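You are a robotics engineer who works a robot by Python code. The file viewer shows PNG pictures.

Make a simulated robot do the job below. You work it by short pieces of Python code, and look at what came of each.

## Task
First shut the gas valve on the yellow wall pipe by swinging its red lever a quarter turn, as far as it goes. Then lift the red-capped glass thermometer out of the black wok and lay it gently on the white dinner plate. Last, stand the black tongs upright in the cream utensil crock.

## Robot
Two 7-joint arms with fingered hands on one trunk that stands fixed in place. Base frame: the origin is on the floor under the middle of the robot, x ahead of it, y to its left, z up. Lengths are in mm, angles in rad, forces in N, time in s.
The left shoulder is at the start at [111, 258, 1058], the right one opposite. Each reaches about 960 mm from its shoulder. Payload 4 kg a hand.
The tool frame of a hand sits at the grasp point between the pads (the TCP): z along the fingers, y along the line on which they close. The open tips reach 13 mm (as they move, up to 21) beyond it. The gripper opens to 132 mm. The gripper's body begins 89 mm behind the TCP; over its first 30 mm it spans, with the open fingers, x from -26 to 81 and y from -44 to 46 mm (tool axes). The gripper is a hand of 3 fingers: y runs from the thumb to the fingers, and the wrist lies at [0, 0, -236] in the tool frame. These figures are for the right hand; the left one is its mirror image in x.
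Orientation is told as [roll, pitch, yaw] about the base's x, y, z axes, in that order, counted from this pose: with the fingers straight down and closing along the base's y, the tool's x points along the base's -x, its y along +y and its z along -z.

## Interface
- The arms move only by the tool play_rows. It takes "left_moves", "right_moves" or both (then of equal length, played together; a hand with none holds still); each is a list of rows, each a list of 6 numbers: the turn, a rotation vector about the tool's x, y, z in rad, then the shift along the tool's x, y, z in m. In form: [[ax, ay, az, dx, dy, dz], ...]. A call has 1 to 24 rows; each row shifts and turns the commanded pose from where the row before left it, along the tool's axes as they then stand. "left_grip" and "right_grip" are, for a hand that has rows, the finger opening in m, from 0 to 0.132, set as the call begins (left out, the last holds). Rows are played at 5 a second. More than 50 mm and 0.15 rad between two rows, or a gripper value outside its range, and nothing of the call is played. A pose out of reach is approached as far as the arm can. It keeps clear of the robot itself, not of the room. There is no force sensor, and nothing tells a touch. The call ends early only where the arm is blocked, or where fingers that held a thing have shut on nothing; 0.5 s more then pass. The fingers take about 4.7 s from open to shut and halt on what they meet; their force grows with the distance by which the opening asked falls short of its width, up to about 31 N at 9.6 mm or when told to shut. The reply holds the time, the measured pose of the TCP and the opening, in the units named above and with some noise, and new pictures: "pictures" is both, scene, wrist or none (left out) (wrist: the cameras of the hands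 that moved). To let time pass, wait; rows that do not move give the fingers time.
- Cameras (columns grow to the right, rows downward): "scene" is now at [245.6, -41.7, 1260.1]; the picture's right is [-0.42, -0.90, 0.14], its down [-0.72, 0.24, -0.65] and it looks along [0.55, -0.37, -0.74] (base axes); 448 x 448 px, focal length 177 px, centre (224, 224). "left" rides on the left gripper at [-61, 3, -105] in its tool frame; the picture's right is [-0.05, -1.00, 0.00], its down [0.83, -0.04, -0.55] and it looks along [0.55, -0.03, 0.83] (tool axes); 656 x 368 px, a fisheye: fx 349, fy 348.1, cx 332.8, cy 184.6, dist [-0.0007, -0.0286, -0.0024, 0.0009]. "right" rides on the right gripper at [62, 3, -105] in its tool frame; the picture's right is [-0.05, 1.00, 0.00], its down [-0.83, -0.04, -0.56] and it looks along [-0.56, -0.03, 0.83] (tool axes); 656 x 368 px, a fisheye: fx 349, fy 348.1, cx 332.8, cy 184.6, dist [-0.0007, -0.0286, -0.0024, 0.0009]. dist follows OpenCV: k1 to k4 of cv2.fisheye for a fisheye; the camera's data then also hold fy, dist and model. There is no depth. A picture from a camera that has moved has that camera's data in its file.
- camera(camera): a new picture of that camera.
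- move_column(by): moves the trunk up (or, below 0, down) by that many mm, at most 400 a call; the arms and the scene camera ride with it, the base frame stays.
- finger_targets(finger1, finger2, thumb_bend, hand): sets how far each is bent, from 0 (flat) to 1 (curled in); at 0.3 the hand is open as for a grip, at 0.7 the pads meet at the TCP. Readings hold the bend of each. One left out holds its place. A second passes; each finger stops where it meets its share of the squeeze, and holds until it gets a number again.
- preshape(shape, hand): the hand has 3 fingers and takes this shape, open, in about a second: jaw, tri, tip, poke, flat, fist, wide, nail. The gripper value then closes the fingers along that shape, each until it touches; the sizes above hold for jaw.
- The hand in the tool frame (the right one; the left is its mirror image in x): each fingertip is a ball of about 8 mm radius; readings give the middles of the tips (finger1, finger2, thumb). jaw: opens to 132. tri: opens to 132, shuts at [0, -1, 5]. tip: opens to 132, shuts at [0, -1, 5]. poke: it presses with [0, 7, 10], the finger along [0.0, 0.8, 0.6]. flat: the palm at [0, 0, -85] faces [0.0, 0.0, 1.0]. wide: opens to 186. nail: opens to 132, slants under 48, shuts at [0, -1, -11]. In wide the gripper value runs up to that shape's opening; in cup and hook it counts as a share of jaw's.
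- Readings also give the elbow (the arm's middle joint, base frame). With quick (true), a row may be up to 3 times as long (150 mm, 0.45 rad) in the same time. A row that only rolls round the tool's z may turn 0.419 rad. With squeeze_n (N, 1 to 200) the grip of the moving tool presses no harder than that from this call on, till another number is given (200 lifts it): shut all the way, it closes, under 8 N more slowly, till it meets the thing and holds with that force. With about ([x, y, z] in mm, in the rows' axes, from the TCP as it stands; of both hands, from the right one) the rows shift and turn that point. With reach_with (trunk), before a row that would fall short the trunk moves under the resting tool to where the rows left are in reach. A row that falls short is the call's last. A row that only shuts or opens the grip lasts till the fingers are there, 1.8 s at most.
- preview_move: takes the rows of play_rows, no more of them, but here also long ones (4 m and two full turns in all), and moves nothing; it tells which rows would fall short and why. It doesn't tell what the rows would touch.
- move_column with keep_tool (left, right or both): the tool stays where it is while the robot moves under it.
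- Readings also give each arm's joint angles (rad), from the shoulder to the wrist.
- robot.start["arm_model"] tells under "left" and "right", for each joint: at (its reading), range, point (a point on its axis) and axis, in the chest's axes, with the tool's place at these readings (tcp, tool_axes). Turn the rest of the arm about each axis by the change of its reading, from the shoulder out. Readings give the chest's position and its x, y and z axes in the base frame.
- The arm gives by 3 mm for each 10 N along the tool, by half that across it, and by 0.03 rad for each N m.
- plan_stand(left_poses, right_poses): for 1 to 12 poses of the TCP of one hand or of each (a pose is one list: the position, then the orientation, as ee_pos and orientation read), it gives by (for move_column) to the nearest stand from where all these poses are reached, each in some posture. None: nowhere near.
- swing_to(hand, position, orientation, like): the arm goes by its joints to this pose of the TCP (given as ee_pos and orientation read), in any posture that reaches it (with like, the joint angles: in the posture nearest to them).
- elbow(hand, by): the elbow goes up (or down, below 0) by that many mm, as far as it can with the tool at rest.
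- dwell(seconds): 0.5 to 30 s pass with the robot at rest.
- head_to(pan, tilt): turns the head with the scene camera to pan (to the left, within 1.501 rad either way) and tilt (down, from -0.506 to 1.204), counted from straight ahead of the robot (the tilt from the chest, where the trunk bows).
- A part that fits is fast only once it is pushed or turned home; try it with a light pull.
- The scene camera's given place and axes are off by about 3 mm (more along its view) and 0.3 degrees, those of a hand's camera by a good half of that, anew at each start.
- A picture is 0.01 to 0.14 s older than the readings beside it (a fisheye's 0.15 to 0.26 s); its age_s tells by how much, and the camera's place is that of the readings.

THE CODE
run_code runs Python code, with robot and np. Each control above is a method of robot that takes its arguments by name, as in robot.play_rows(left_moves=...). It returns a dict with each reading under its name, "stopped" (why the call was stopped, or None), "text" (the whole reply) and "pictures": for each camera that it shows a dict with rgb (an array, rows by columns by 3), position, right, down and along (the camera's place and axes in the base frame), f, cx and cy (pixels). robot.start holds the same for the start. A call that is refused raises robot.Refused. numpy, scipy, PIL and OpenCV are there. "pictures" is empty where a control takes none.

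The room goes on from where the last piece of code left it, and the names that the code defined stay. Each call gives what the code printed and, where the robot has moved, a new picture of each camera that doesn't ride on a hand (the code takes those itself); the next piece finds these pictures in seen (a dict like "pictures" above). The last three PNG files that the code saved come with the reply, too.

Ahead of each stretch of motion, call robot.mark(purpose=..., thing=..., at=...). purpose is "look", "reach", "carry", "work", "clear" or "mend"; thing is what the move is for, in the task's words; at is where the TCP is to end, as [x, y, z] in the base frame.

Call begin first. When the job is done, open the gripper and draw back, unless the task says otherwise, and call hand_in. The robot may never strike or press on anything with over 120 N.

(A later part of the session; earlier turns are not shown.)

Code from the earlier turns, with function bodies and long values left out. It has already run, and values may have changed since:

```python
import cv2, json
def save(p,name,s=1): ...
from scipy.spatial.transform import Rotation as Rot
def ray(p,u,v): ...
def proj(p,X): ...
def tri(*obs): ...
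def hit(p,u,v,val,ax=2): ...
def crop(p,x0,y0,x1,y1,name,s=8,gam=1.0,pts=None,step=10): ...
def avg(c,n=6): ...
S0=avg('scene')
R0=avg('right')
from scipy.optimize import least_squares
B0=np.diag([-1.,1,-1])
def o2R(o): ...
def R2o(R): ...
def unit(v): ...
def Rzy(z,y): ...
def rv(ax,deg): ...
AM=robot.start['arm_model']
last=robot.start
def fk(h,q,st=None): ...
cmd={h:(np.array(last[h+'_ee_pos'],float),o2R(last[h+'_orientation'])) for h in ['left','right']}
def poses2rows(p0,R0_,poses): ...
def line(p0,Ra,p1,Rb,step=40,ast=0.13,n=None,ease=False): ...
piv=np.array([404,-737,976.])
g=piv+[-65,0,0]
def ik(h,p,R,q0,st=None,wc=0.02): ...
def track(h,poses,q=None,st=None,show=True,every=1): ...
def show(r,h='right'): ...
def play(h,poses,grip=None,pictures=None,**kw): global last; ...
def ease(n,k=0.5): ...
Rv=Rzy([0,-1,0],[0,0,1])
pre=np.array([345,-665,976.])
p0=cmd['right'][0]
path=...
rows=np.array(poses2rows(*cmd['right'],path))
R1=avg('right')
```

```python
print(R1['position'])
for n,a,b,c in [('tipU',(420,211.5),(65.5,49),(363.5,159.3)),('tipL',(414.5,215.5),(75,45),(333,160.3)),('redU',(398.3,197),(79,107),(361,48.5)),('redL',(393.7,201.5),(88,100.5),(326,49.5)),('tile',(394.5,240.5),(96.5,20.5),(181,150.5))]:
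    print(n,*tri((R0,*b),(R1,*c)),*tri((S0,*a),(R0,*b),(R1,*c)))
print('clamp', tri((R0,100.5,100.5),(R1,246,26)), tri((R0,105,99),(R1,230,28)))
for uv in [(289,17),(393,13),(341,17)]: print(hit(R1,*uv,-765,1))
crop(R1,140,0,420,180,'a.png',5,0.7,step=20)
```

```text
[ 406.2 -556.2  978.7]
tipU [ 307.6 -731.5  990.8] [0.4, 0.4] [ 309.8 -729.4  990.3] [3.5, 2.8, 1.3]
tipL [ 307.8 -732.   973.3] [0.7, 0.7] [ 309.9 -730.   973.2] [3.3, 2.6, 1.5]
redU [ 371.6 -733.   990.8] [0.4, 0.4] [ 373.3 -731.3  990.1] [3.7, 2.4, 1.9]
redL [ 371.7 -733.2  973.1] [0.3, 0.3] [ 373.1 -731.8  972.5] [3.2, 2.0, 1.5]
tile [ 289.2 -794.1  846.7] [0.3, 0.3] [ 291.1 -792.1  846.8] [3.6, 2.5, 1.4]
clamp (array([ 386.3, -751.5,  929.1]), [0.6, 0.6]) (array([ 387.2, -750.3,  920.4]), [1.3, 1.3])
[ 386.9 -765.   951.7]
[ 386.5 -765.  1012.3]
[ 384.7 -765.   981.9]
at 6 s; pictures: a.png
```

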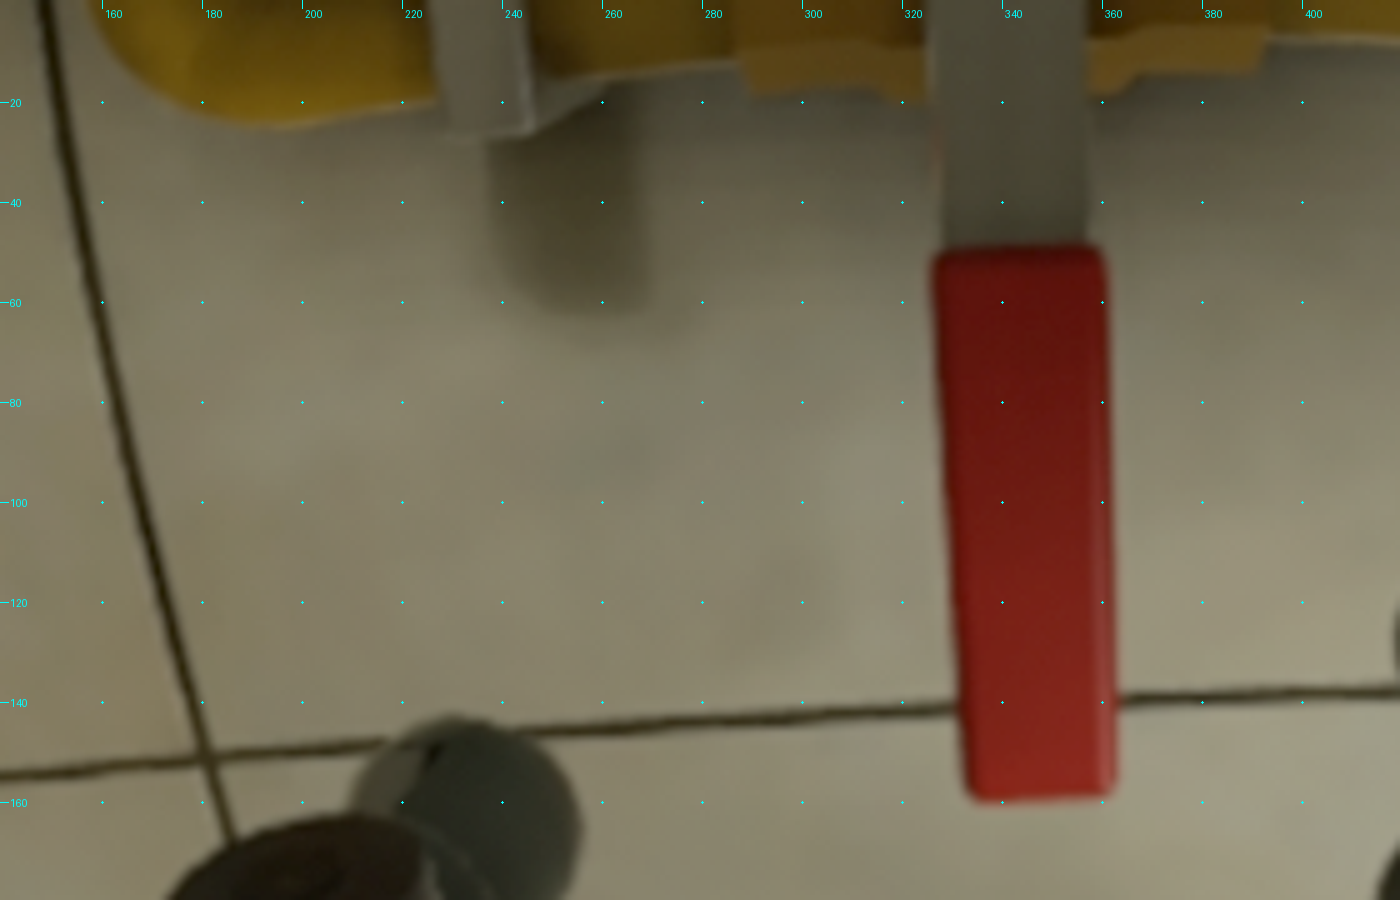

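```python
print(hit(R0,89.5,139.5,-733.5,1),hit(R0,97,133,-733.5,1))
print(robot.camera(camera='right').keys())
def camR(p): return np.column_stack([p['right'],p['down'],p['along']])
for st,p in ((robot.start,R0),(last,R1)):
    Rt=o2R(st['right_orientation']); print((Rt.T@camR(p)).round(4), Rt.T@(p['position']-np.array(st['right_ee_pos'])))
def sync(h='right'): cmd[h]=(np.array(last[h+'_ee_pos'],float),o2R(last[h+'_orientation']))
sync()
piv=np.array([400.5,-732.5,982.]); g=np.array([335,-732.5,982.])
r=play('right',line(*cmd['right'],g,Rv,n=4),grip=45)
r=play('right',[(g,Rv)],grip=10,squeeze_n=15)
R2=avg('right',3); save(R2,'a.png',2)
```

```text
[ 410.2 -733.5  990.5] [ 410.4 -733.5  974.6]
dict_keys(['stopped', 'text', 'taken', 'pictures'])
[[-0.0525 -0.8293 -0.5562]
 [ 0.9986 -0.0442 -0.0285]
 [-0.001  -0.5569  0.8305]] [  59.80513179    3.00161958 -101.61809136]
[[-0.051  -0.8307 -0.5543]
 [ 0.9987 -0.0425 -0.0283]
 [-0.     -0.555   0.8318]] [  63.59980833    3.55645593 -105.31564937]
t 7.3 stopped None pos [336.4, -736.6, 982.1] cmd [ 335.  -732.5  982. ] w 44.1 rot err deg(base) [-0.07  0.06 -0.26]
  q [0.325, 2.433, -0.649, 2.253, -2.491, 1.63, -0.675] elb [135.5, -495.2, 1304.3] tips [[11.7, 29.4, 5.3], [-11.5, 30.8, 5.7], [0.2, -31.3, 4.1]] chest [78.6, -2.0, 1070.2]
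   clock: 7.3
t 8.6 stopped None pos [336.0, -736.8, 981.0] cmd [ 335.  -732.5  982. ] w 16.4 rot err deg(base) [-0.01  0.06 -0.26]
  q [0.325, 2.433, -0.649, 2.255, -2.491, 1.63, -0.675] elb [135.5, -495.2, 1304.3] tips [[11.8, 14.2, 4.6], [-11.6, 14.7, 4.3], [0.2, -16.5, 3.6]] chest [77.9, -2.4, 1069.9]
   clock: 8.6
at 9 s; pictures: scene, a.png
```

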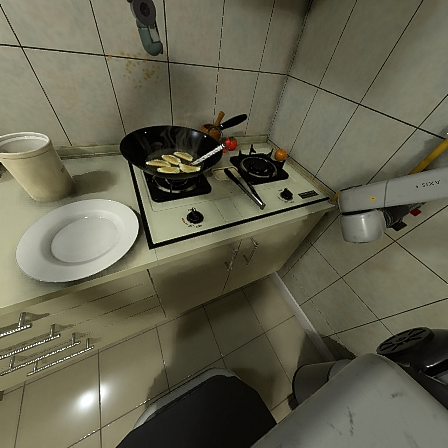

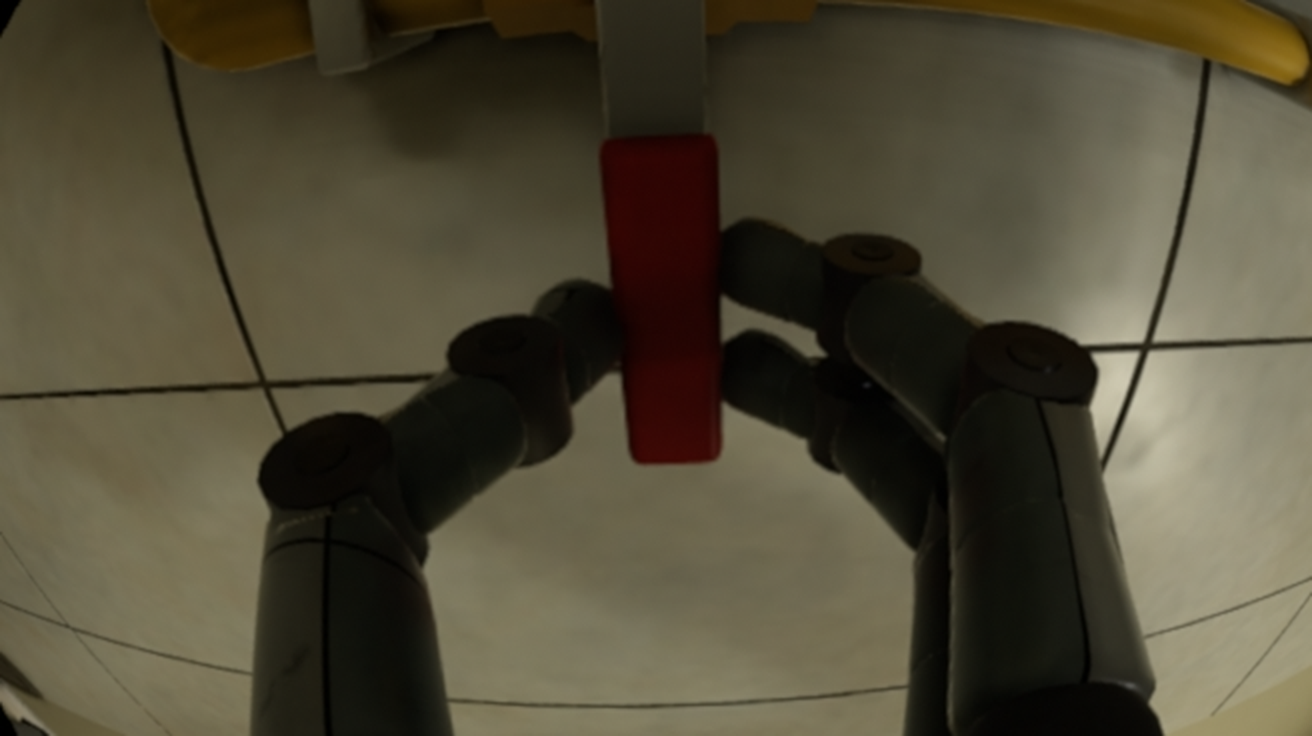

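```python
print(R2['position'])
for n,b,c,d in [('tipU',(65.5,49),(363.5,159.3),(361,231)),('tipL',(75,45),(333,160.3),(314.5,232)),('redU',(79,107),(361,48.5),(359,66.5)),('redL',(88,100.5),(326,49.5),(300,69)),('tile',(96.5,20.5),(181,150.5),(132,192)),('clamp',(100.5,100.5),(246,26),(185,33.5))]:
    print(n,*tri((R0,*b),(R2,*d)),*tri((R2,*d),(R0,*b),(R1,*c)))
```

```text
[ 398.4 -631.7  982.8]
tipU [ 308.  -733.3  989.2] [0.1, 0.1] [ 307.6 -732.6  989.9] [1.0, 0.4, 1.2]
tipL [ 308.1 -734.   971.3] [0.4, 0.4] [ 307.8 -733.1  972.2] [1.2, 0.7, 1.4]
redU [ 372.  -734.3  989.4] [0.4, 0.4] [ 371.7 -733.7  990.1] [0.8, 0.5, 0.9]
redL [ 372.  -734.4  971.7] [0.3, 0.3] [ 371.8 -733.7  972.4] [0.8, 0.4, 0.7]
tile [ 289.2 -794.8  846.2] [0.6, 0.6] [ 289.2 -794.7  846.5] [0.6, 0.6, 0.1]
clamp [ 386.1 -750.7  930.1] [0.5, 0.5] [ 386.  -751.3  929.3] [0.4, 0.7, 0.5]
at 9 s; pictures: none, as the robot has not moved
```

```python
cmd['right']=(np.array([336.5,-736.3,982.]),Rv)
piv=np.array([401,-735.5,981.]); g=np.array([336.5,-735.5,981.])
def vp(a): return (piv+rv([0,1,0],a)@(g-piv),rv([0,1,0],a)@Rv)
robot.mark(purpose='work',thing='red lever of the gas valve',at=vp(-90)[0].tolist())
r=play('right',[vp(-1.5),vp(-3.5)])
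R3=avg('right',3); save(R3,'a.png',2)
def lever(p,y=-733.7):
    a=p['rgb'].astype(float); m=((a[...,0]>2.2*a[...,1])&(a[...,0]>2.2*a[...,2])&(a[...,0]>25)).astype(np.uint8)
    n,l,s,c=cv2.connectedComponentsWithStats(m); k=1+np.argmax(s[1:,4])
    cs=cv2.findContours((l==k).astype(np.uint8),cv2.RETR_EXTERNAL,cv2.CHAIN_APPROX_NONE)[0][0][:,0]
    Q=np.array([hit(p,u,v,y,1) for u,v in cs])[:,[0,2]].astype(np.float32)
    M=cv2.moments(Q); c=np.array([M['m10'],M['m01']])/M['m00']; th=0.5*np.degrees(np.arctan2(2*M['mu11'],M['mu20']-M['mu02']))
    return c.round(1),round(th,1),round(float(np.degrees(np.arctan2(c[1]-981,401-c[0]))),1)
for p in (R1,R2,R3): print(lever(p))
```

```text
t 9.3 stopped None pos [336.9, -736.7, 980.6] cmd [ 336.6 -735.5  977.1] w 15.5 rot err deg(base) [-0.24  0.35 -0.39]
  q [0.328, 2.414, -0.646, 2.25, -2.501, 1.649, -0.63] elb [134.9, -498.5, 1299.7] tips [[10.7, 14.9, 5.3], [-12.3, 15.7, 5.1], [0.1, -16.7, 4.0]] chest [77.2, -2.5, 1070.1]
   clock: 9.3
(array([339. , 981.6]), np.float64(0.1), 0.6)
(array([340.4, 980.2]), np.float64(-0.2), -0.7)
(array([338.9, 979.3]), np.float64(0.6), -1.5)
at 9 s; pictures: scene, a.png
```

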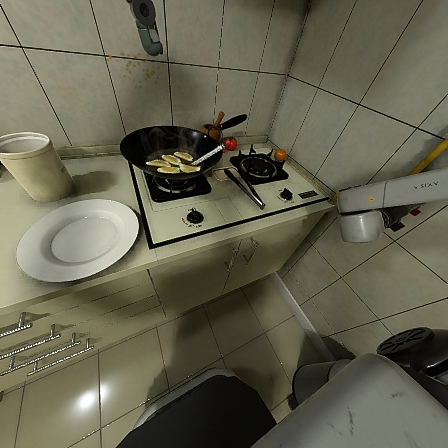

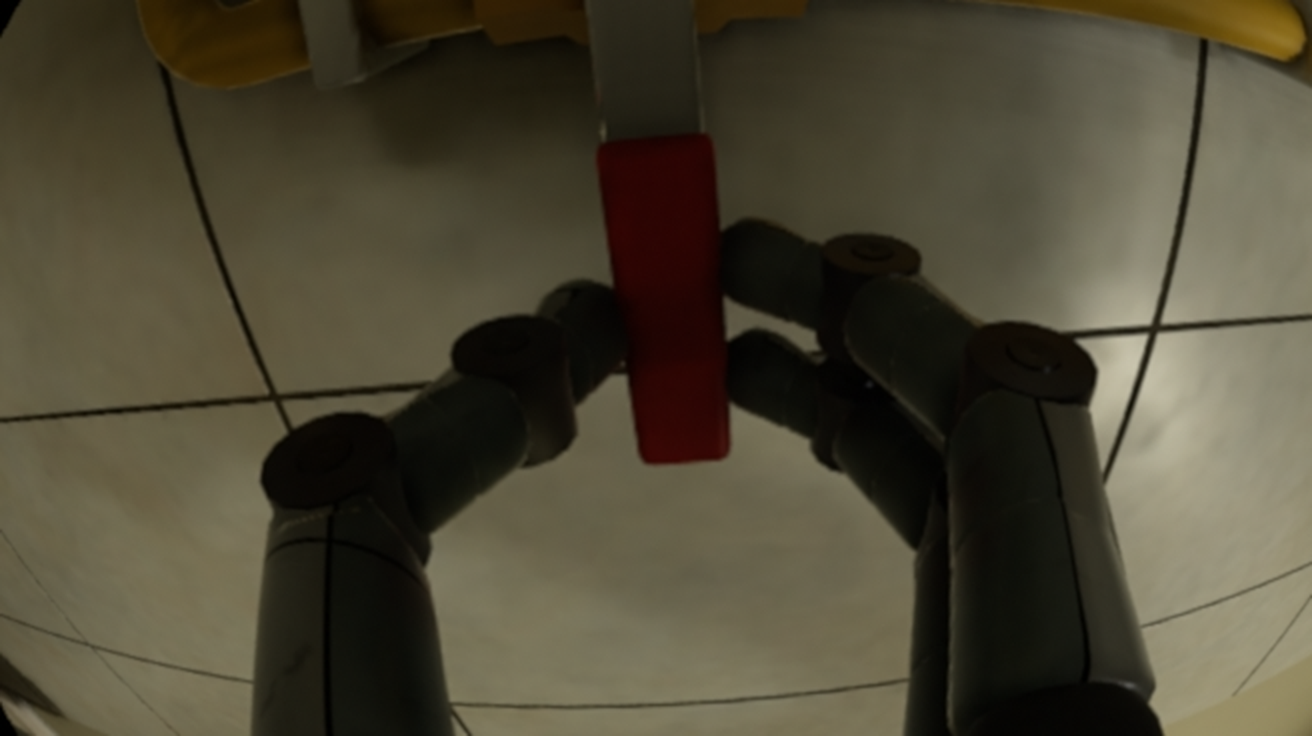

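```python
robot.mark(purpose='work',thing='red lever of the gas valve',at=vp(90)[0].tolist())
r=play('right',[vp(a) for a in (0,3,6)])
R4=avg('right',3); save(R4,'a.png',2); print(lever(R4))
```

```text
t 10.4 stopped None pos [337.0, -735.9, 987.1] cmd [ 336.9 -735.5  987.7] w 15.3 rot err deg(base) [ 0.05  0.42 -0.15]
  q [0.367, 2.428, -0.654, 2.26, -2.496, 1.635, -0.822] elb [124.0, -494.5, 1302.6] tips [[11.8, 13.3, 5.2], [-12.0, 13.9, 4.4], [0.1, -16.7, 4.0]] chest [77.6, -4.0, 1069.5]
   clock: 10.4
(array([341.5, 988.4]), np.float64(-5.9), 7.1)
at 10 s; pictures: scene, a.png
```

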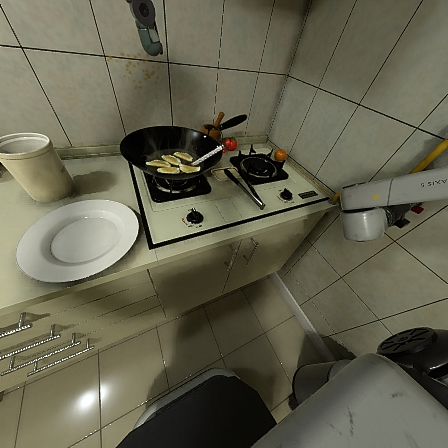

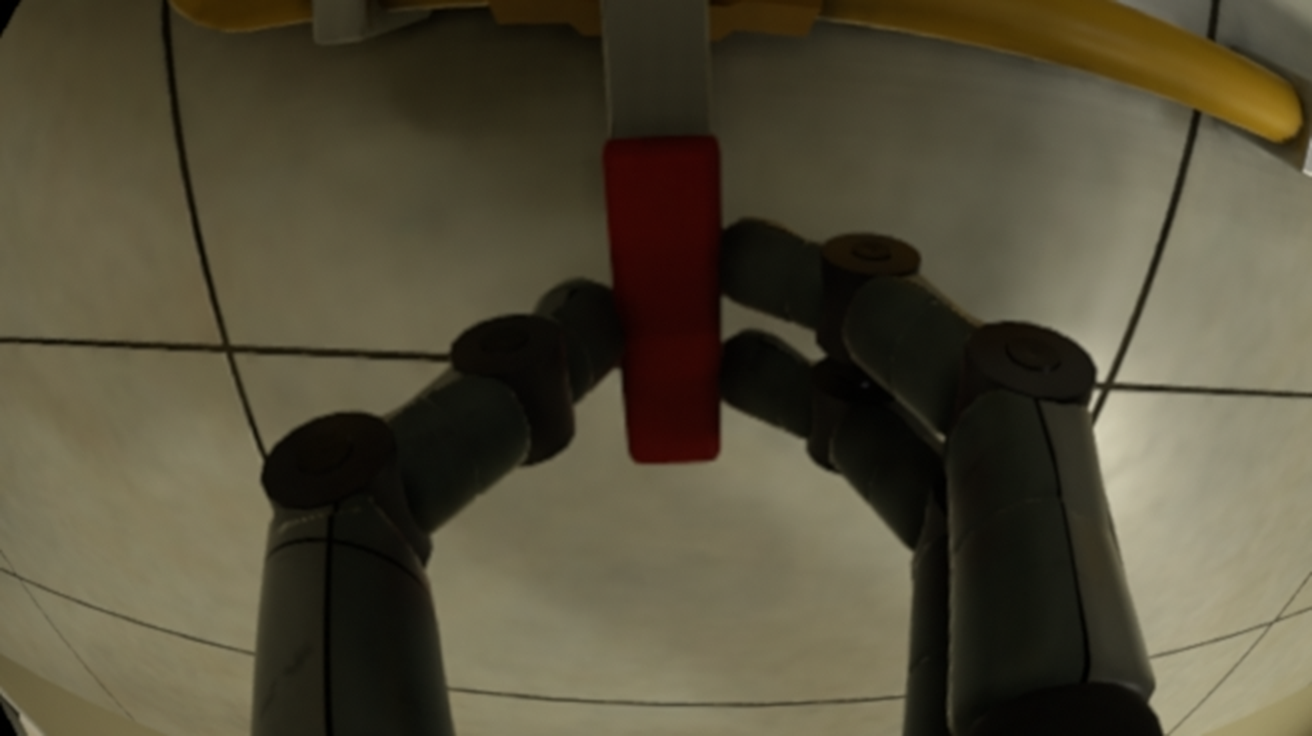

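```python
angs=[11,18,26,34,42,50,58,66,73,80,85,89,91.5,93]
print(robot.preview_move(right_moves=poses2rows(*cmd['right'],[vp(a) for a in angs]))['text'])
r=play('right',[vp(a) for a in angs])
R5=avg('right',3); save(R5,'a.png',2); print(lever(R5))
```

```text
every row is in reach
right fingertips at the last pose, as now bent (base frame): [[418.0, -739.0, 1034.0], [419.0, -739.0, 1058.0], [388.0, -738.0, 1048.0]]
t 13.5 stopped None pos [402.0, -735.9, 1044.7] cmd [ 404.4 -735.5 1045.4] w 15.2 rot err deg(base) [ 0.05  0.08 -0.59]
  q [0.391, 2.4, -0.463, 2.112, -2.417, 1.644, -2.578] elb [120.9, -497.2, 1298.8] tips [[11.8, 13.3, 5.2], [-12.5, 12.9, 4.1], [0.5, -16.7, 3.8]] chest [76.7, -3.1, 1069.0]
   clock: 13.5
(array([ 400.9, 1040.8]), np.float64(89.8), 89.9)
at 14 s; pictures: scene, a.png
```

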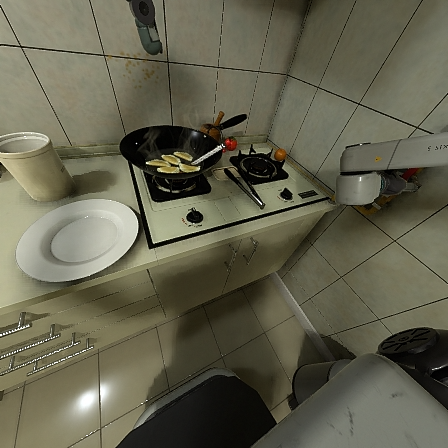

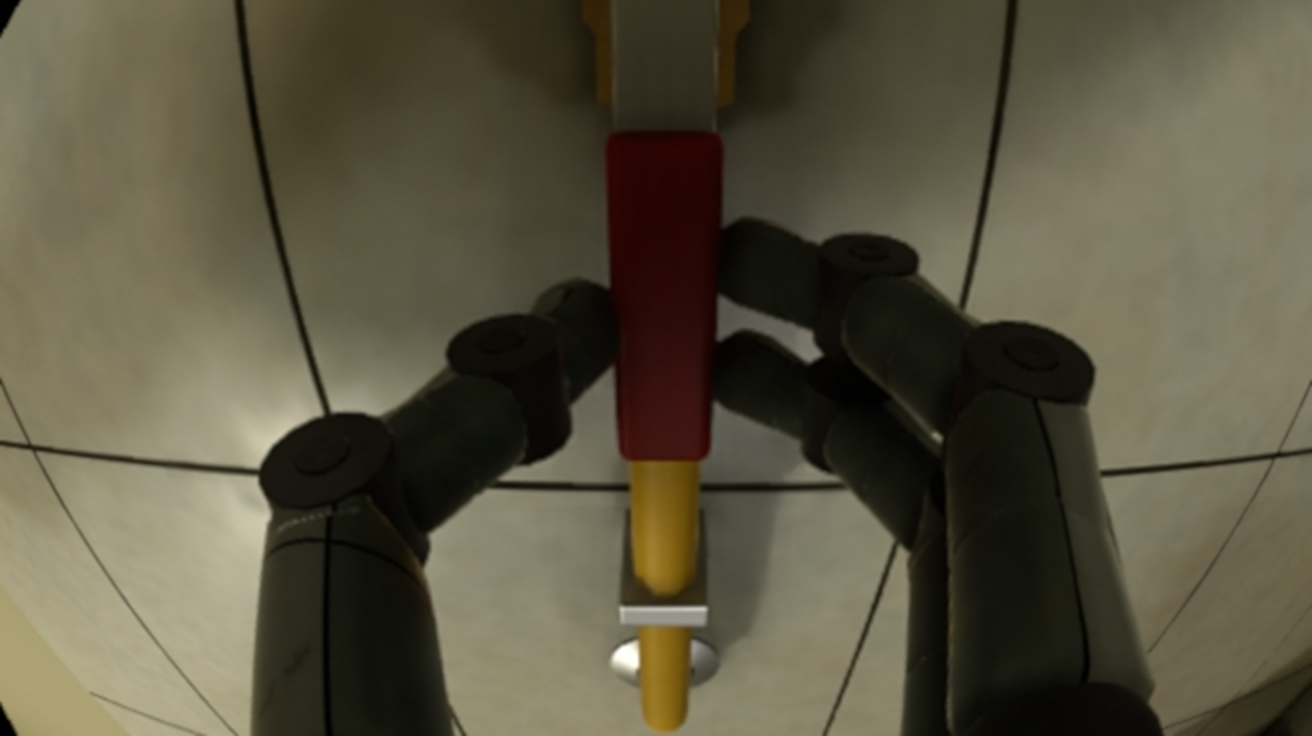

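```python
pe,Re=vp(91)
robot.mark(purpose='clear',thing='red lever of the gas valve',at=(pe+[5,55,10]).tolist())
r=play('right',[(pe,Re)],grip=42)
r=play('right',[(pe+[0,15,0],Re),(pe+[1,35,3],Re),(pe+[5,55,10],Re)])
R6=avg('right',3); print(lever(R6))
robot.mark(purpose='look',thing='wok, plate and crock',at=cmd['right'][0].tolist())
r=robot.head_to(pan=-0.05,tilt=0.12); last=r
S1=avg('scene',8); save(S1,'a.png',3); print({k:v for k,v in S1.items() if k!='rgb'})
```

```text
t 14.2 stopped None pos [403.5, -732.6, 1046.2] cmd [ 402.1 -735.5 1045.5] w 16.6 rot err deg(base) [-0.15  0.47 -0.12]
  q [0.398, 2.396, -0.463, 2.115, -2.423, 1.649, -2.55] elb [120.8, -499.2, 1299.6] tips [[12.0, 15.5, 5.1], [-12.3, 13.8, 4.7], [0.1, -21.3, 4.6]] chest [79.1, -2.2, 1069.1]
   clock: 14.2
t 15.6 stopped None pos [406.2, -678.8, 1057.0] cmd [ 407.1 -680.5 1055.5] w 43.1 rot err deg(base) [-0.05  0.31 -0.13]
  q [0.386, 2.409, -0.333, 2.203, -2.342, 1.775, -2.555] elb [124.6, -491.7, 1303.7] tips [[11.4, 29.1, 4.4], [-11.5, 29.0, 5.3], [-0.2, -29.7, 4.4]] chest [79.1, -2.1, 1069.4]
   clock: 15.6
(array([ 401.1, 1041.2]), np.float64(-89.9), 90.1)
{'position': array([ 270.6,   -6.8, 1295.2]), 'right': array([-0.0484, -0.9987,  0.0143]), 'down': array([-0.4244,  0.0076, -0.9054]), 'along': array([ 0.9042, -0.0499, -0.4243]), 'f': 176.9, 'cx': 224.0, 'cy': 224.0, 'age_s': 0.046}
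at 17 s; pictures: scene, a.png
```

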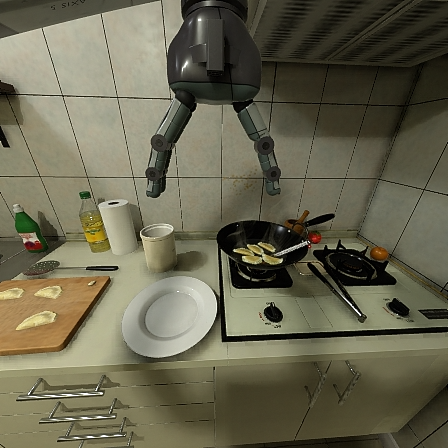

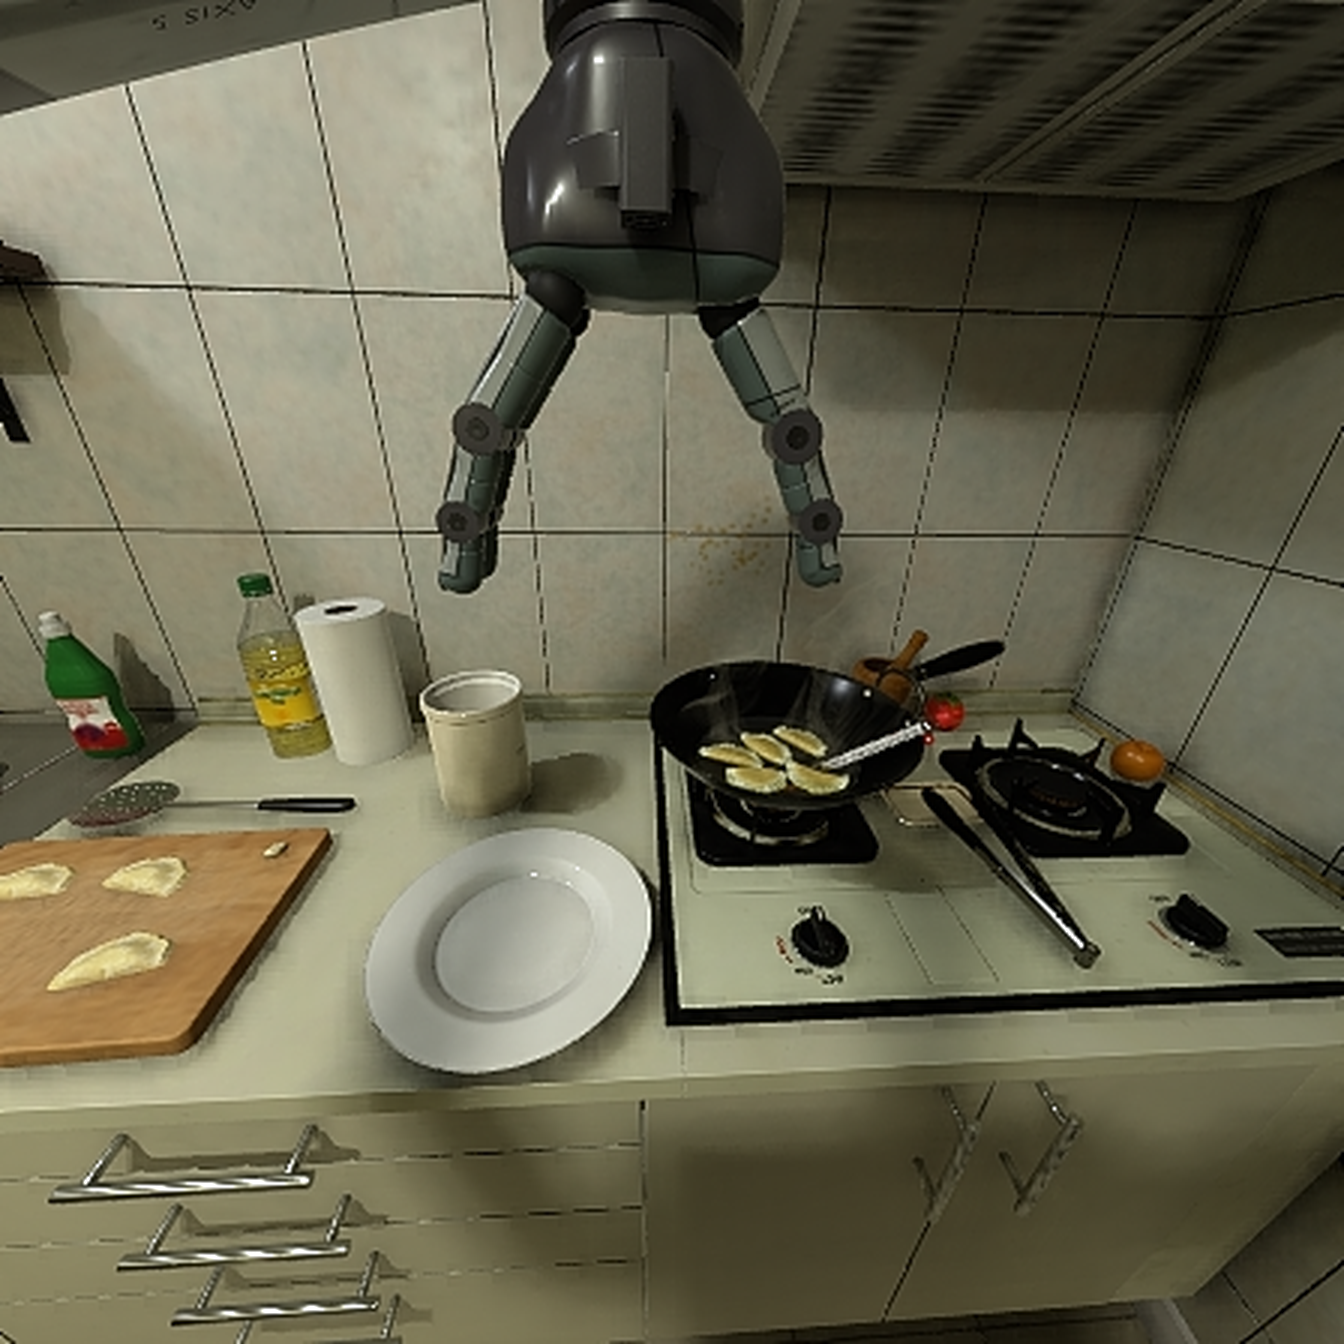

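```python
print('hob corner',tri((S0,150,249.7),(R0,589,154)), tri((S1,222,341.3),(R0,589,154)))
print('corner back',tri((S1,357.5,229.5),(R0,226,347)))
print('cap',tri((S1,312,237.3),(R0,420,341)), 'ball',tri((S1,309.3,246),(R0,426.5,325)))
print('hood',hit(S1,275,61,1110,0),hit(S1,400,66,1110,0))
crop(S1,110,210,230,365,'a.png',8,0.9)
crop(S1,210,200,380,330,'b.png',8,0.7)
```

```text
hob corner (array([550.7, -24.4, 823.1]), [0.6, 0.6]) (array([554.7, -22.3, 823. ]), [2.7, 2.7])
corner back (array([1087.6, -786.1,  849.9]), [20.6, 20.6])
cap (array([ 807.2, -353.8,  982.9]), [4.6, 4.6]) ball (array([ 791.5, -341.3,  959.1]), [2.2, 2.2])
hood [1110.  -232.7 1566.5] [1110.  -720.6 1566.1]
at 17 s; pictures: a.png, b.png
```

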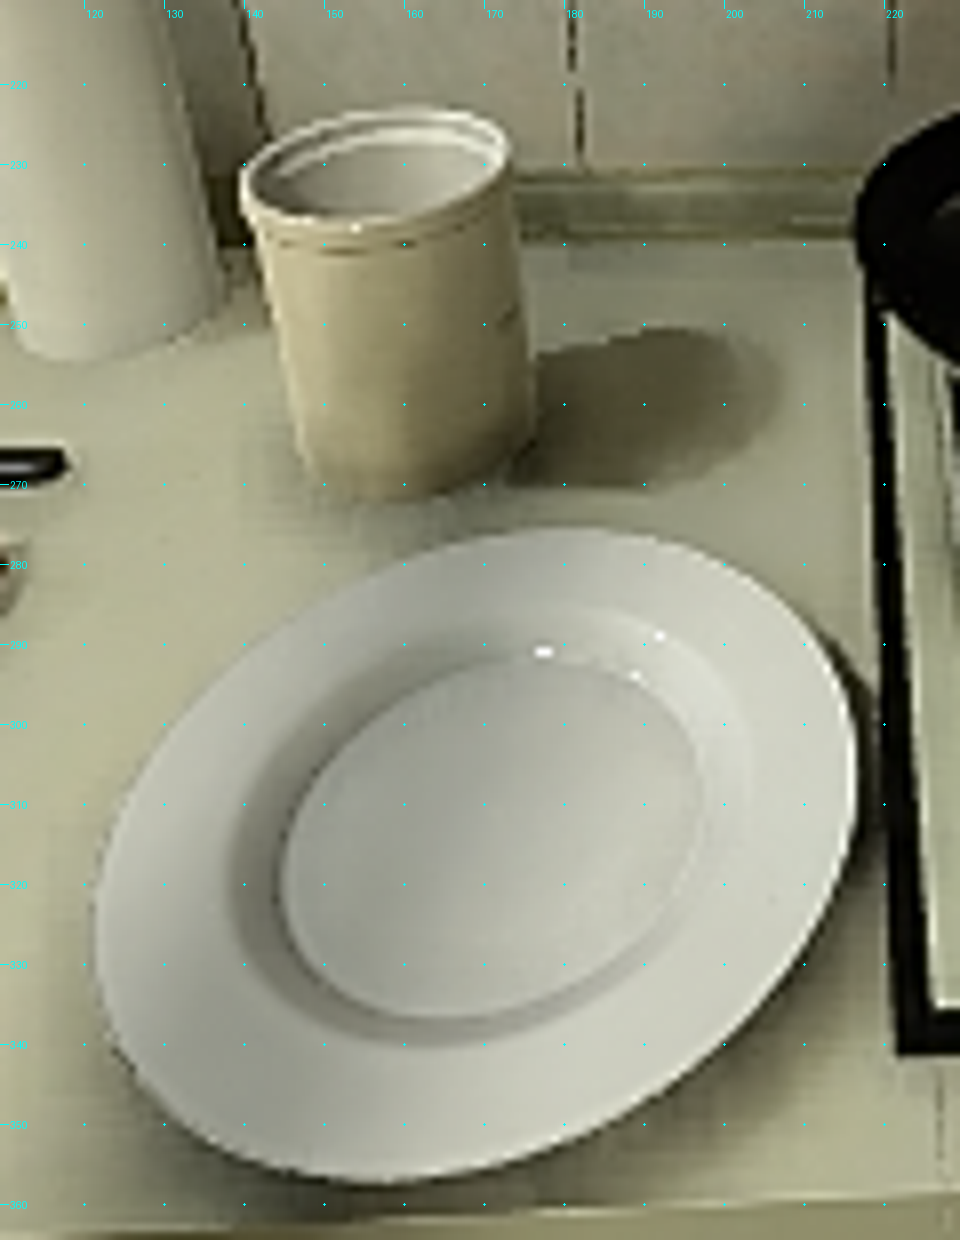

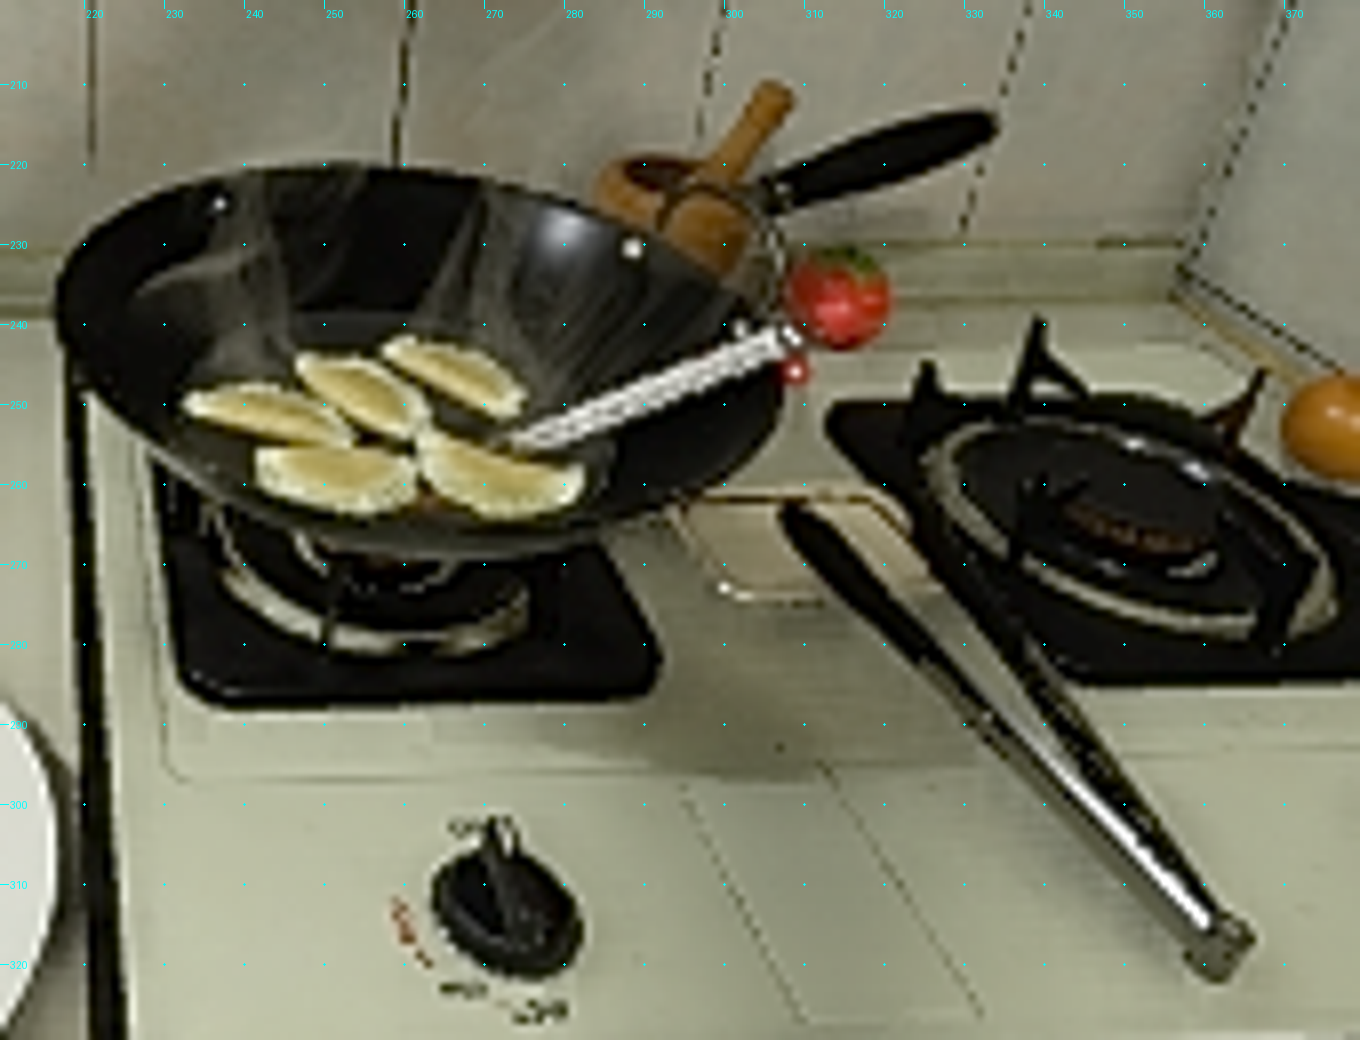

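```python
def fitcirc(obs,x0,zfix=None):
    def f(x):
        out=[]
        z=x[2] if zfix is None else zfix
        th=np.linspace(0,2*np.pi,361)
        C=np.c_[x[0]+x[3]*np.cos(th),x[1]+x[3]*np.sin(th),np.full_like(th,z)]
        for p,uvs in obs:
            U=np.array([proj(p,c) for c in C]); A=U[:-1];D=U[1:]-A
            for uv in uvs:
                t=np.clip(((uv-A)*D).sum(1)/(D*D).sum(1),0,1); E=uv-(A+t[:,None]*D); k=np.argmin((E*E).sum(1))
                out.append((D[k,0]*E[k,1]-D[k,1]*E[k,0])/np.linalg.norm(D[k]))
        return np.array(out)
    s=least_squares(f,x0,diff_step=1e-4); return s.x.round(1),np.abs(s.fun).max().round(2),s.fun.std().round(2)
plate_obs=[(S0,[(15.5,254),(55,281.7),(96,198.3),(138.7,225),(100,270.5),(50,210.5),(30,226),(124,252.5)]),(S1,[(121.2,326),(157,357),(216.7,306),(180,275.3),(140,290.5),(200,339.5),(130,348.5),(205,283.5)]),(R0,[(645,140.5),(620,150),(600,173.5),(598,246),(620,239),(640,222),(654,201)])]
print('plate',fitcirc(plate_obs,[650,120,840,130]))
well_obs=[(S0,[(50.5,246),(72,262),(95,215.7),(117.5,230),(100,255.5),(60,228.5)]),(S1,[(144.6,319),(165,336.8),(178,291.8),(197.3,308),(150,305.5),(188,328)]),(R0,[(635,161),(644.5,175),(629.5,209.5),(612,220.5)])]
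print('well',fitcirc(well_obs,[650,120,825,70]))
crock_obs=[(S0,[(28,131.3),(49,139),(10,153.3),(0,137),(30,151),(42,146.5)]),(S1,[(139.5,232.5),(162,222.9),(173.5,228.5),(154,238.3),(148,225.5),(167,235.3)]),(R0,[(614,323),(649.5,294.5),(627,304),(634,317),(644,292.3),(618,326)])]
print('crock',fitcirc(crock_obs,[900,200,980,60]))
wok_obs=[(S0,[(119.6,146),(165,125.3),(178,173.5),(222,152),(140,129),(200,130),(140,167.3),(205,168)]),(S1,[(216.5,238),(253,220),(272,265),(307.5,249),(230,224.3),(285,226),(240,260),(295,261.7)]),(R0,[(470,293.5),(500,282),(450,306),(435,320),(419,349)])]
print('wok',fitcirc(wok_obs,[850,-190,960,160]))
# thermometer axis: intersection of planes
def plane(p,a,b):
    o,d1=ray(p,*a);_,d2=ray(p,*b); n=unit(np.cross(d1,d2)); return o,n
def onplane(p,uv,pl):
    o,d=ray(p,*uv); return (o+d*((pl[0]-o)@pl[1])/(d@pl[1])).round(1)
plR=plane(R0,(429.5,332.5),(468,302.5))
for uv in [(227.5,142),(222,146),(193,163),(181,172)]: print(onplane(S0,uv,plR))
for uv in [(312,239.5),(307,241.7),(274.5,254.5),(262,262)]: print(onplane(S1,uv,plR))
print(tri((S0,181,172),(R0,498,284)),tri((S1,262,262),(R0,498,284)))
```

```text
plate (array([652.5, 125.1, 838.1, 136. ]), np.float64(1.83), np.float64(0.89))
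well (array([647.7, 125. , 824.6,  77.2]), np.float64(1.48), np.float64(0.78))
crock (array([891.1, 217.8, 978. ,  61.9]), np.float64(1.18), np.float64(0.61))
wok (array([ 853.4, -179.8,  957.5,  167.4]), np.float64(2.11), np.float64(1.02))
[ 801.1 -360.   981.9]
[ 800.8 -339.8  968.9]
[ 838.8 -244.9  891.3]
[ 835.7 -196.   860.9]
[ 813.1 -358.2  975.6]
[ 816.2 -343.4  964.8]
[ 852.  -244.2  885.2]
[ 842.1 -193.9  856.8]
(array([ 793.1, -185.3,  887.5]), [1.9, 1.9]) (array([ 801.4, -181.4,  883.3]), [3.7, 3.7])
at 17 s; pictures: none, as the robot has not moved
```

```python
def Rzx(z,x):
    z=unit(z); x=np.array(x,float); x=unit(x-(x@z)*z); return np.column_stack([x,np.cross(z,x),z])
def swingtwist(Ra,Rb,prefer=None):
    za,zb=Ra[:,2],Rb[:,2]; ax=np.cross(za,zb); ang=np.degrees(np.arctan2(np.linalg.norm(ax),za@zb))
    if np.linalg.norm(ax)<1e-9: ax=np.array([1.,0,0])
    M=(rv(ax,ang)@Ra).T@Rb; tw=np.degrees(np.arctan2(M[1,0],M[0,0]))
    if prefer and tw*prefer<0: tw+=360*np.sign(prefer)
    return (lambda s,s2=None: rv(ax,ang*s)@Ra@rv([0,0,1],tw*(s if s2 is None else s2))),ang,tw
def bez(P,s):
    P=[np.array(p,float) for p in P]
    while len(P)>1: P=[a+(b-a)*s for a,b in zip(P[:-1],P[1:])]
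    return P[0]
Rp=Rzx([0.2,-0.3,-0.93],[0,-1,0.3]); pp=np.array([745,-340,1075.])
f,ang,tw=swingtwist(cmd['right'][1],Rp,+1); print(ang,tw)
p0=cmd['right'][0]
ss=np.arange(1,25)/24
pathR=[(bez([p0,p0+[40,130,30],pp+[-120,-60,40],pp],s),f(s)) for s in ss]
print(np.linalg.norm(np.array(poses2rows(*cmd['right'],pathR))[:,:3],axis=1).max())
q=track('right',pathR,every=3)
# left park
pl=np.array([560,400,1090.]); Rl=Rzx([0.68,-0.72,-0.05],[0,0,-1])
fl,ang,tw=swingtwist(cmd['left'][1],Rl); print(ang,tw)
l0=cmd['left'][0]
pathL=[(bez([l0,l0+[70,170,-20],pl],s),fl(s)) for s in ease(24)]
ql=track('left',pathL,every=3)
print(robot.preview_move(right_moves=poses2rows(*cmd['right'],pathR),left_moves=poses2rows(*cmd['left'],pathL))['text'])
def fakecam(h,p,R):
    if h=='left': o,r_,d_,a_=[-61,3,-105],[-0.052,-0.9986,0.002],[0.83,-0.044,-0.556],[0.555,-0.028,0.831]
    else: o,r_,d_,a_=[62,3,-105],[-0.052,0.9986,0],[-0.83,-0.0435,-0.556],[-0.555,-0.0284,0.831]
    c=dict(R0); c.update(position=p+R@o,right=R@r_,down=R@d_,along=R@a_); return c
c=fakecam('left',pl,Rl); print([proj(c,X).round() for X in ([652,125,830],[891,218,978],[891,218,1080],[891,218,820],[652,250,830])])
c=fakecam('right',pp,Rp); print([proj(c,X).round() for X in ([795,-365,990],[795,-185,887],[850,-150,887])])
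Rg=Rzx([0,-0.5,-0.87],[0,-0.87,0.5])
Rc=Rzx([0.85,0.52,0],[0,0,1])
poses=[[797,-305,955,*R2o(Rg)],[797,-340,1050,*R2o(Rg)],[652,90,845,*R2o(Rzx([0,0,-1],[0,-1,0]))],[650,-428,840,0,0,0],[891,218,1030,*R2o(Rc)],[891,218,1210,*R2o(Rc)]]
print(robot.plan_stand(right_poses=[[float(v) for v in p] for p in poses])['text'])
```

```text
72.49626687408667 189.67254187332912
0.14765092274921437
0 [ 413. -664. 1059.] [ 0.41  2.37 -0.28  2.2  -2.31  1.79 -2.47] 0.0 elb [ 120. -502. 1297.]
3 [ 438. -614. 1070.] [ 0.43  2.3  -0.09  2.18 -2.16  1.83 -2.17] 0.0 elb [ 118. -513. 1286.]
6 [ 472. -564. 1080.] [ 0.32  2.31  0.13  2.08 -1.97  1.83 -1.8 ] 0.0 elb [ 143. -508. 1289.]
9 [ 515. -515. 1088.] [ 0.17  2.35  0.33  1.94 -1.8   1.81 -1.42] 0.0 elb [ 177. -494. 1297.]
12 [ 562. -469. 1093.] [ 0.01  2.39  0.5   1.76 -1.66  1.77 -1.04] 0.0 elb [ 216. -479. 1297.]
15 [ 613. -426. 1094.] [-0.16  2.43  0.67  1.57 -1.56  1.74 -0.67] 0.0 elb [ 258. -465. 1288.]
18 [ 664. -388. 1092.] [-0.33  2.48  0.83  1.35 -1.5   1.72 -0.31] 0.0 elb [ 300. -449. 1271.]
21 [ 714. -357. 1084.] [-0.51  2.53  0.98  1.13 -1.45  1.69  0.03] 0.0 elb [ 339. -432. 1246.]
23 [ 745. -340. 1075.] [-0.62  2.57  1.1   0.98 -1.44  1.68  0.25] 0.0 elb [ 363. -420. 1225.]
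87.19075600397153 46.63875012168271
0 [ 493.    3. 1245.] [ 2.72  0.24 -1.67  1.1  -0.86  1.97 -0.61] 0.0 elb [ 341.  307. 1307.]
3 [ 506.   37. 1240.] [ 2.72  0.42 -1.65  1.28 -0.91  1.84 -0.68] 0.0 elb [ 332.  366. 1296.]
6 [ 521.   84. 1229.] [ 2.65  0.65 -1.56  1.48 -1.01  1.69 -0.8 ] 0.0 elb [ 320.  438. 1260.]
9 [ 535.  140. 1212.] [ 2.55  0.93 -1.46  1.69 -1.11  1.53 -0.97] 0.0 elb [ 291.  511. 1202.]
12 [ 546.  203. 1189.] [ 2.4   1.24 -1.39  1.87 -1.13  1.31 -1.24] 0.0 elb [ 232.  569. 1133.]
15 [ 554.  267. 1161.] [ 2.26  1.55 -1.42  1.98 -1.01  1.03 -1.66] 0.0 elb [ 148.  597. 1077.]
18 [ 558.  326. 1131.] [ 2.22  1.77 -1.6   2.03 -0.73  0.8  -2.2 ] 0.0 elb [  77.  597. 1045.]
21 [ 560.  376. 1104.] [ 2.32  1.9  -1.87  2.02 -0.46  0.73 -2.7 ] 0.0 elb [  44.  589. 1016.]
23 [ 560.  400. 1090.] [ 2.42  1.94 -2.02  1.99 -0.36  0.75 -2.9 ] 0.0 elb [ 36. 584. 997.]
every row is in reach
left fingertips at the last pose, as now bent (base frame): [[616.0, 448.0, 1101.0], [615.0, 449.0, 1077.0], [507.0, 347.0, 1090.0]]
right fingertips at the last pose, as now bent (base frame): [[719.0, -355.0, 1068.0], [719.0, -332.0, 1061.0], [776.0, -340.0, 1077.0]]
[array([409., 219.]), array([249.,  88.]), array([246.,  18.]), array([255., 178.]), array([352., 266.])]
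[array([282.,  90.]), array([322., 269.]), array([274., 290.])]
solution.py:74: UserWarning: Gimbal lock detected. Setting third angle to zero since it is not possible to uniquely determine all angles.
by: None
at 17 s; pictures: scene
```

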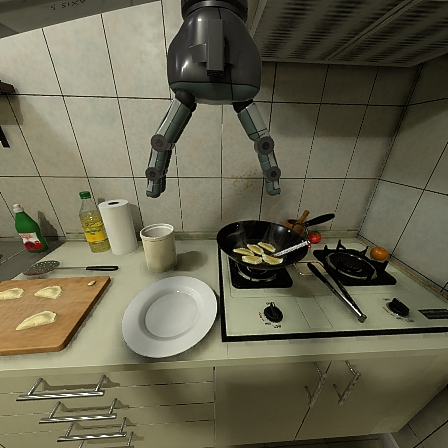

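```python
import warnings; warnings.filterwarnings('ignore')
def ps(*prs,h='right'):
    return robot.plan_stand(**{h+'_poses':[[float(v) for v in (*p,*R2o(R))] for p,R in prs]})['text']
rng=np.random.default_rng(0)
def ikm(h,p,R,n=5):
    lo,hi=np.array(AM[h]['range']).T; best=None
    for i in range(n):
        q0=rng.uniform(lo,hi)*0.7
        for _ in range(2): q0,e=ik(h,np.array(p,float),R,q0)
        if best is None or e<best[1]-0.3: best=(q0.round(2),round(e,1))
    return best
for p in poses: print(np.round(p,2),ps((p[:3],o2R(p[3:]))),ikm('right',p[:3],o2R(p[3:]),3))
```

```text
[ 7.97e+02 -3.05e+02  9.55e+02  0.00e+00  5.20e-01  1.57e+00] by: -100.0 (array([ 1.64, -0.2 ,  0.34,  0.89,  2.11,  2.  , -0.44]), np.float64(0.0))
[ 7.97e+02 -3.40e+02  1.05e+03  0.00e+00  5.20e-01  1.57e+00] by: None (array([ 2.13,  0.15, -0.97,  0.29, -2.7 ,  1.96, -0.13]), np.float64(0.0))
[652.    90.   845.     0.     0.     1.57] by: 0.0 (array([ 1.75, -0.03, -1.24,  0.92, -1.88,  1.75,  0.9 ]), np.float64(0.0))
[ 650 -428  840    0    0    0] by: 0.0 (array([ 1.22,  0.93, -0.64,  1.7 ,  1.21, -1.97, -1.05]), np.float64(0.0))
[ 891.    218.   1030.      2.59    1.57    0.  ] by: -100.0 (array([ 1.37, -0.37, -0.7 ,  0.79, -0.35, -0.33,  2.34]), np.float64(0.0))
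[ 891.    218.   1210.      2.59    1.57    0.  ] by: None (array([ 1.75, -0.37, -0.78,  0.73,  0.1 , -0.53,  2.2 ]), np.float64(0.0))
at 17 s; pictures: scene
```

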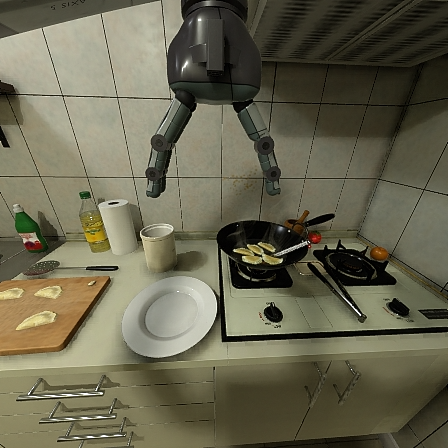

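```python
import time
t0=time.time()
def Rcrock(yaw,tilt,xs=1):
    y=np.radians(yaw);t=np.radians(tilt)
    return Rzx([np.cos(y)*np.cos(t),np.sin(y)*np.cos(t),-np.sin(t)],[0,0,xs])
for tilt in (0,20):
  for yaw in (30,45,60,75):
    R=Rcrock(yaw,tilt)
    print(tilt,yaw,ps(([891,218,1020],R)),ps(([891,218,1190],R)),round(time.time()-t0))
a=unit([0,0.87,-0.5])
for roll in (0,10,20,30):
    R=rv(a,-roll)@Rg
    print(roll,R[:,2].round(2),ps(([797,-315,960],R)),ps(([797,-380,1030],R)),round(time.time()-t0))
```

```text
0 30 by: -100.0 by: 0.0 0
0 45 by: -100.0 by: None 0
0 60 by: -100.0 by: None 1
0 75 by: None by: None 1
20 30 by: None by: None 1
20 45 by: -100.0 by: None 1
20 60 by: None by: None 2
20 75 by: None by: None 2
0 [ 0.   -0.5  -0.87] by: -100.0 by: None 2
10 [ 0.17 -0.49 -0.85] by: -100.0 by: 0.0 2
20 [ 0.34 -0.47 -0.81] by: -100.0 by: 0.0 2
30 [ 0.5  -0.43 -0.75] by: 0.0 by: 0.0 3
at 17 s; pictures: scene
```

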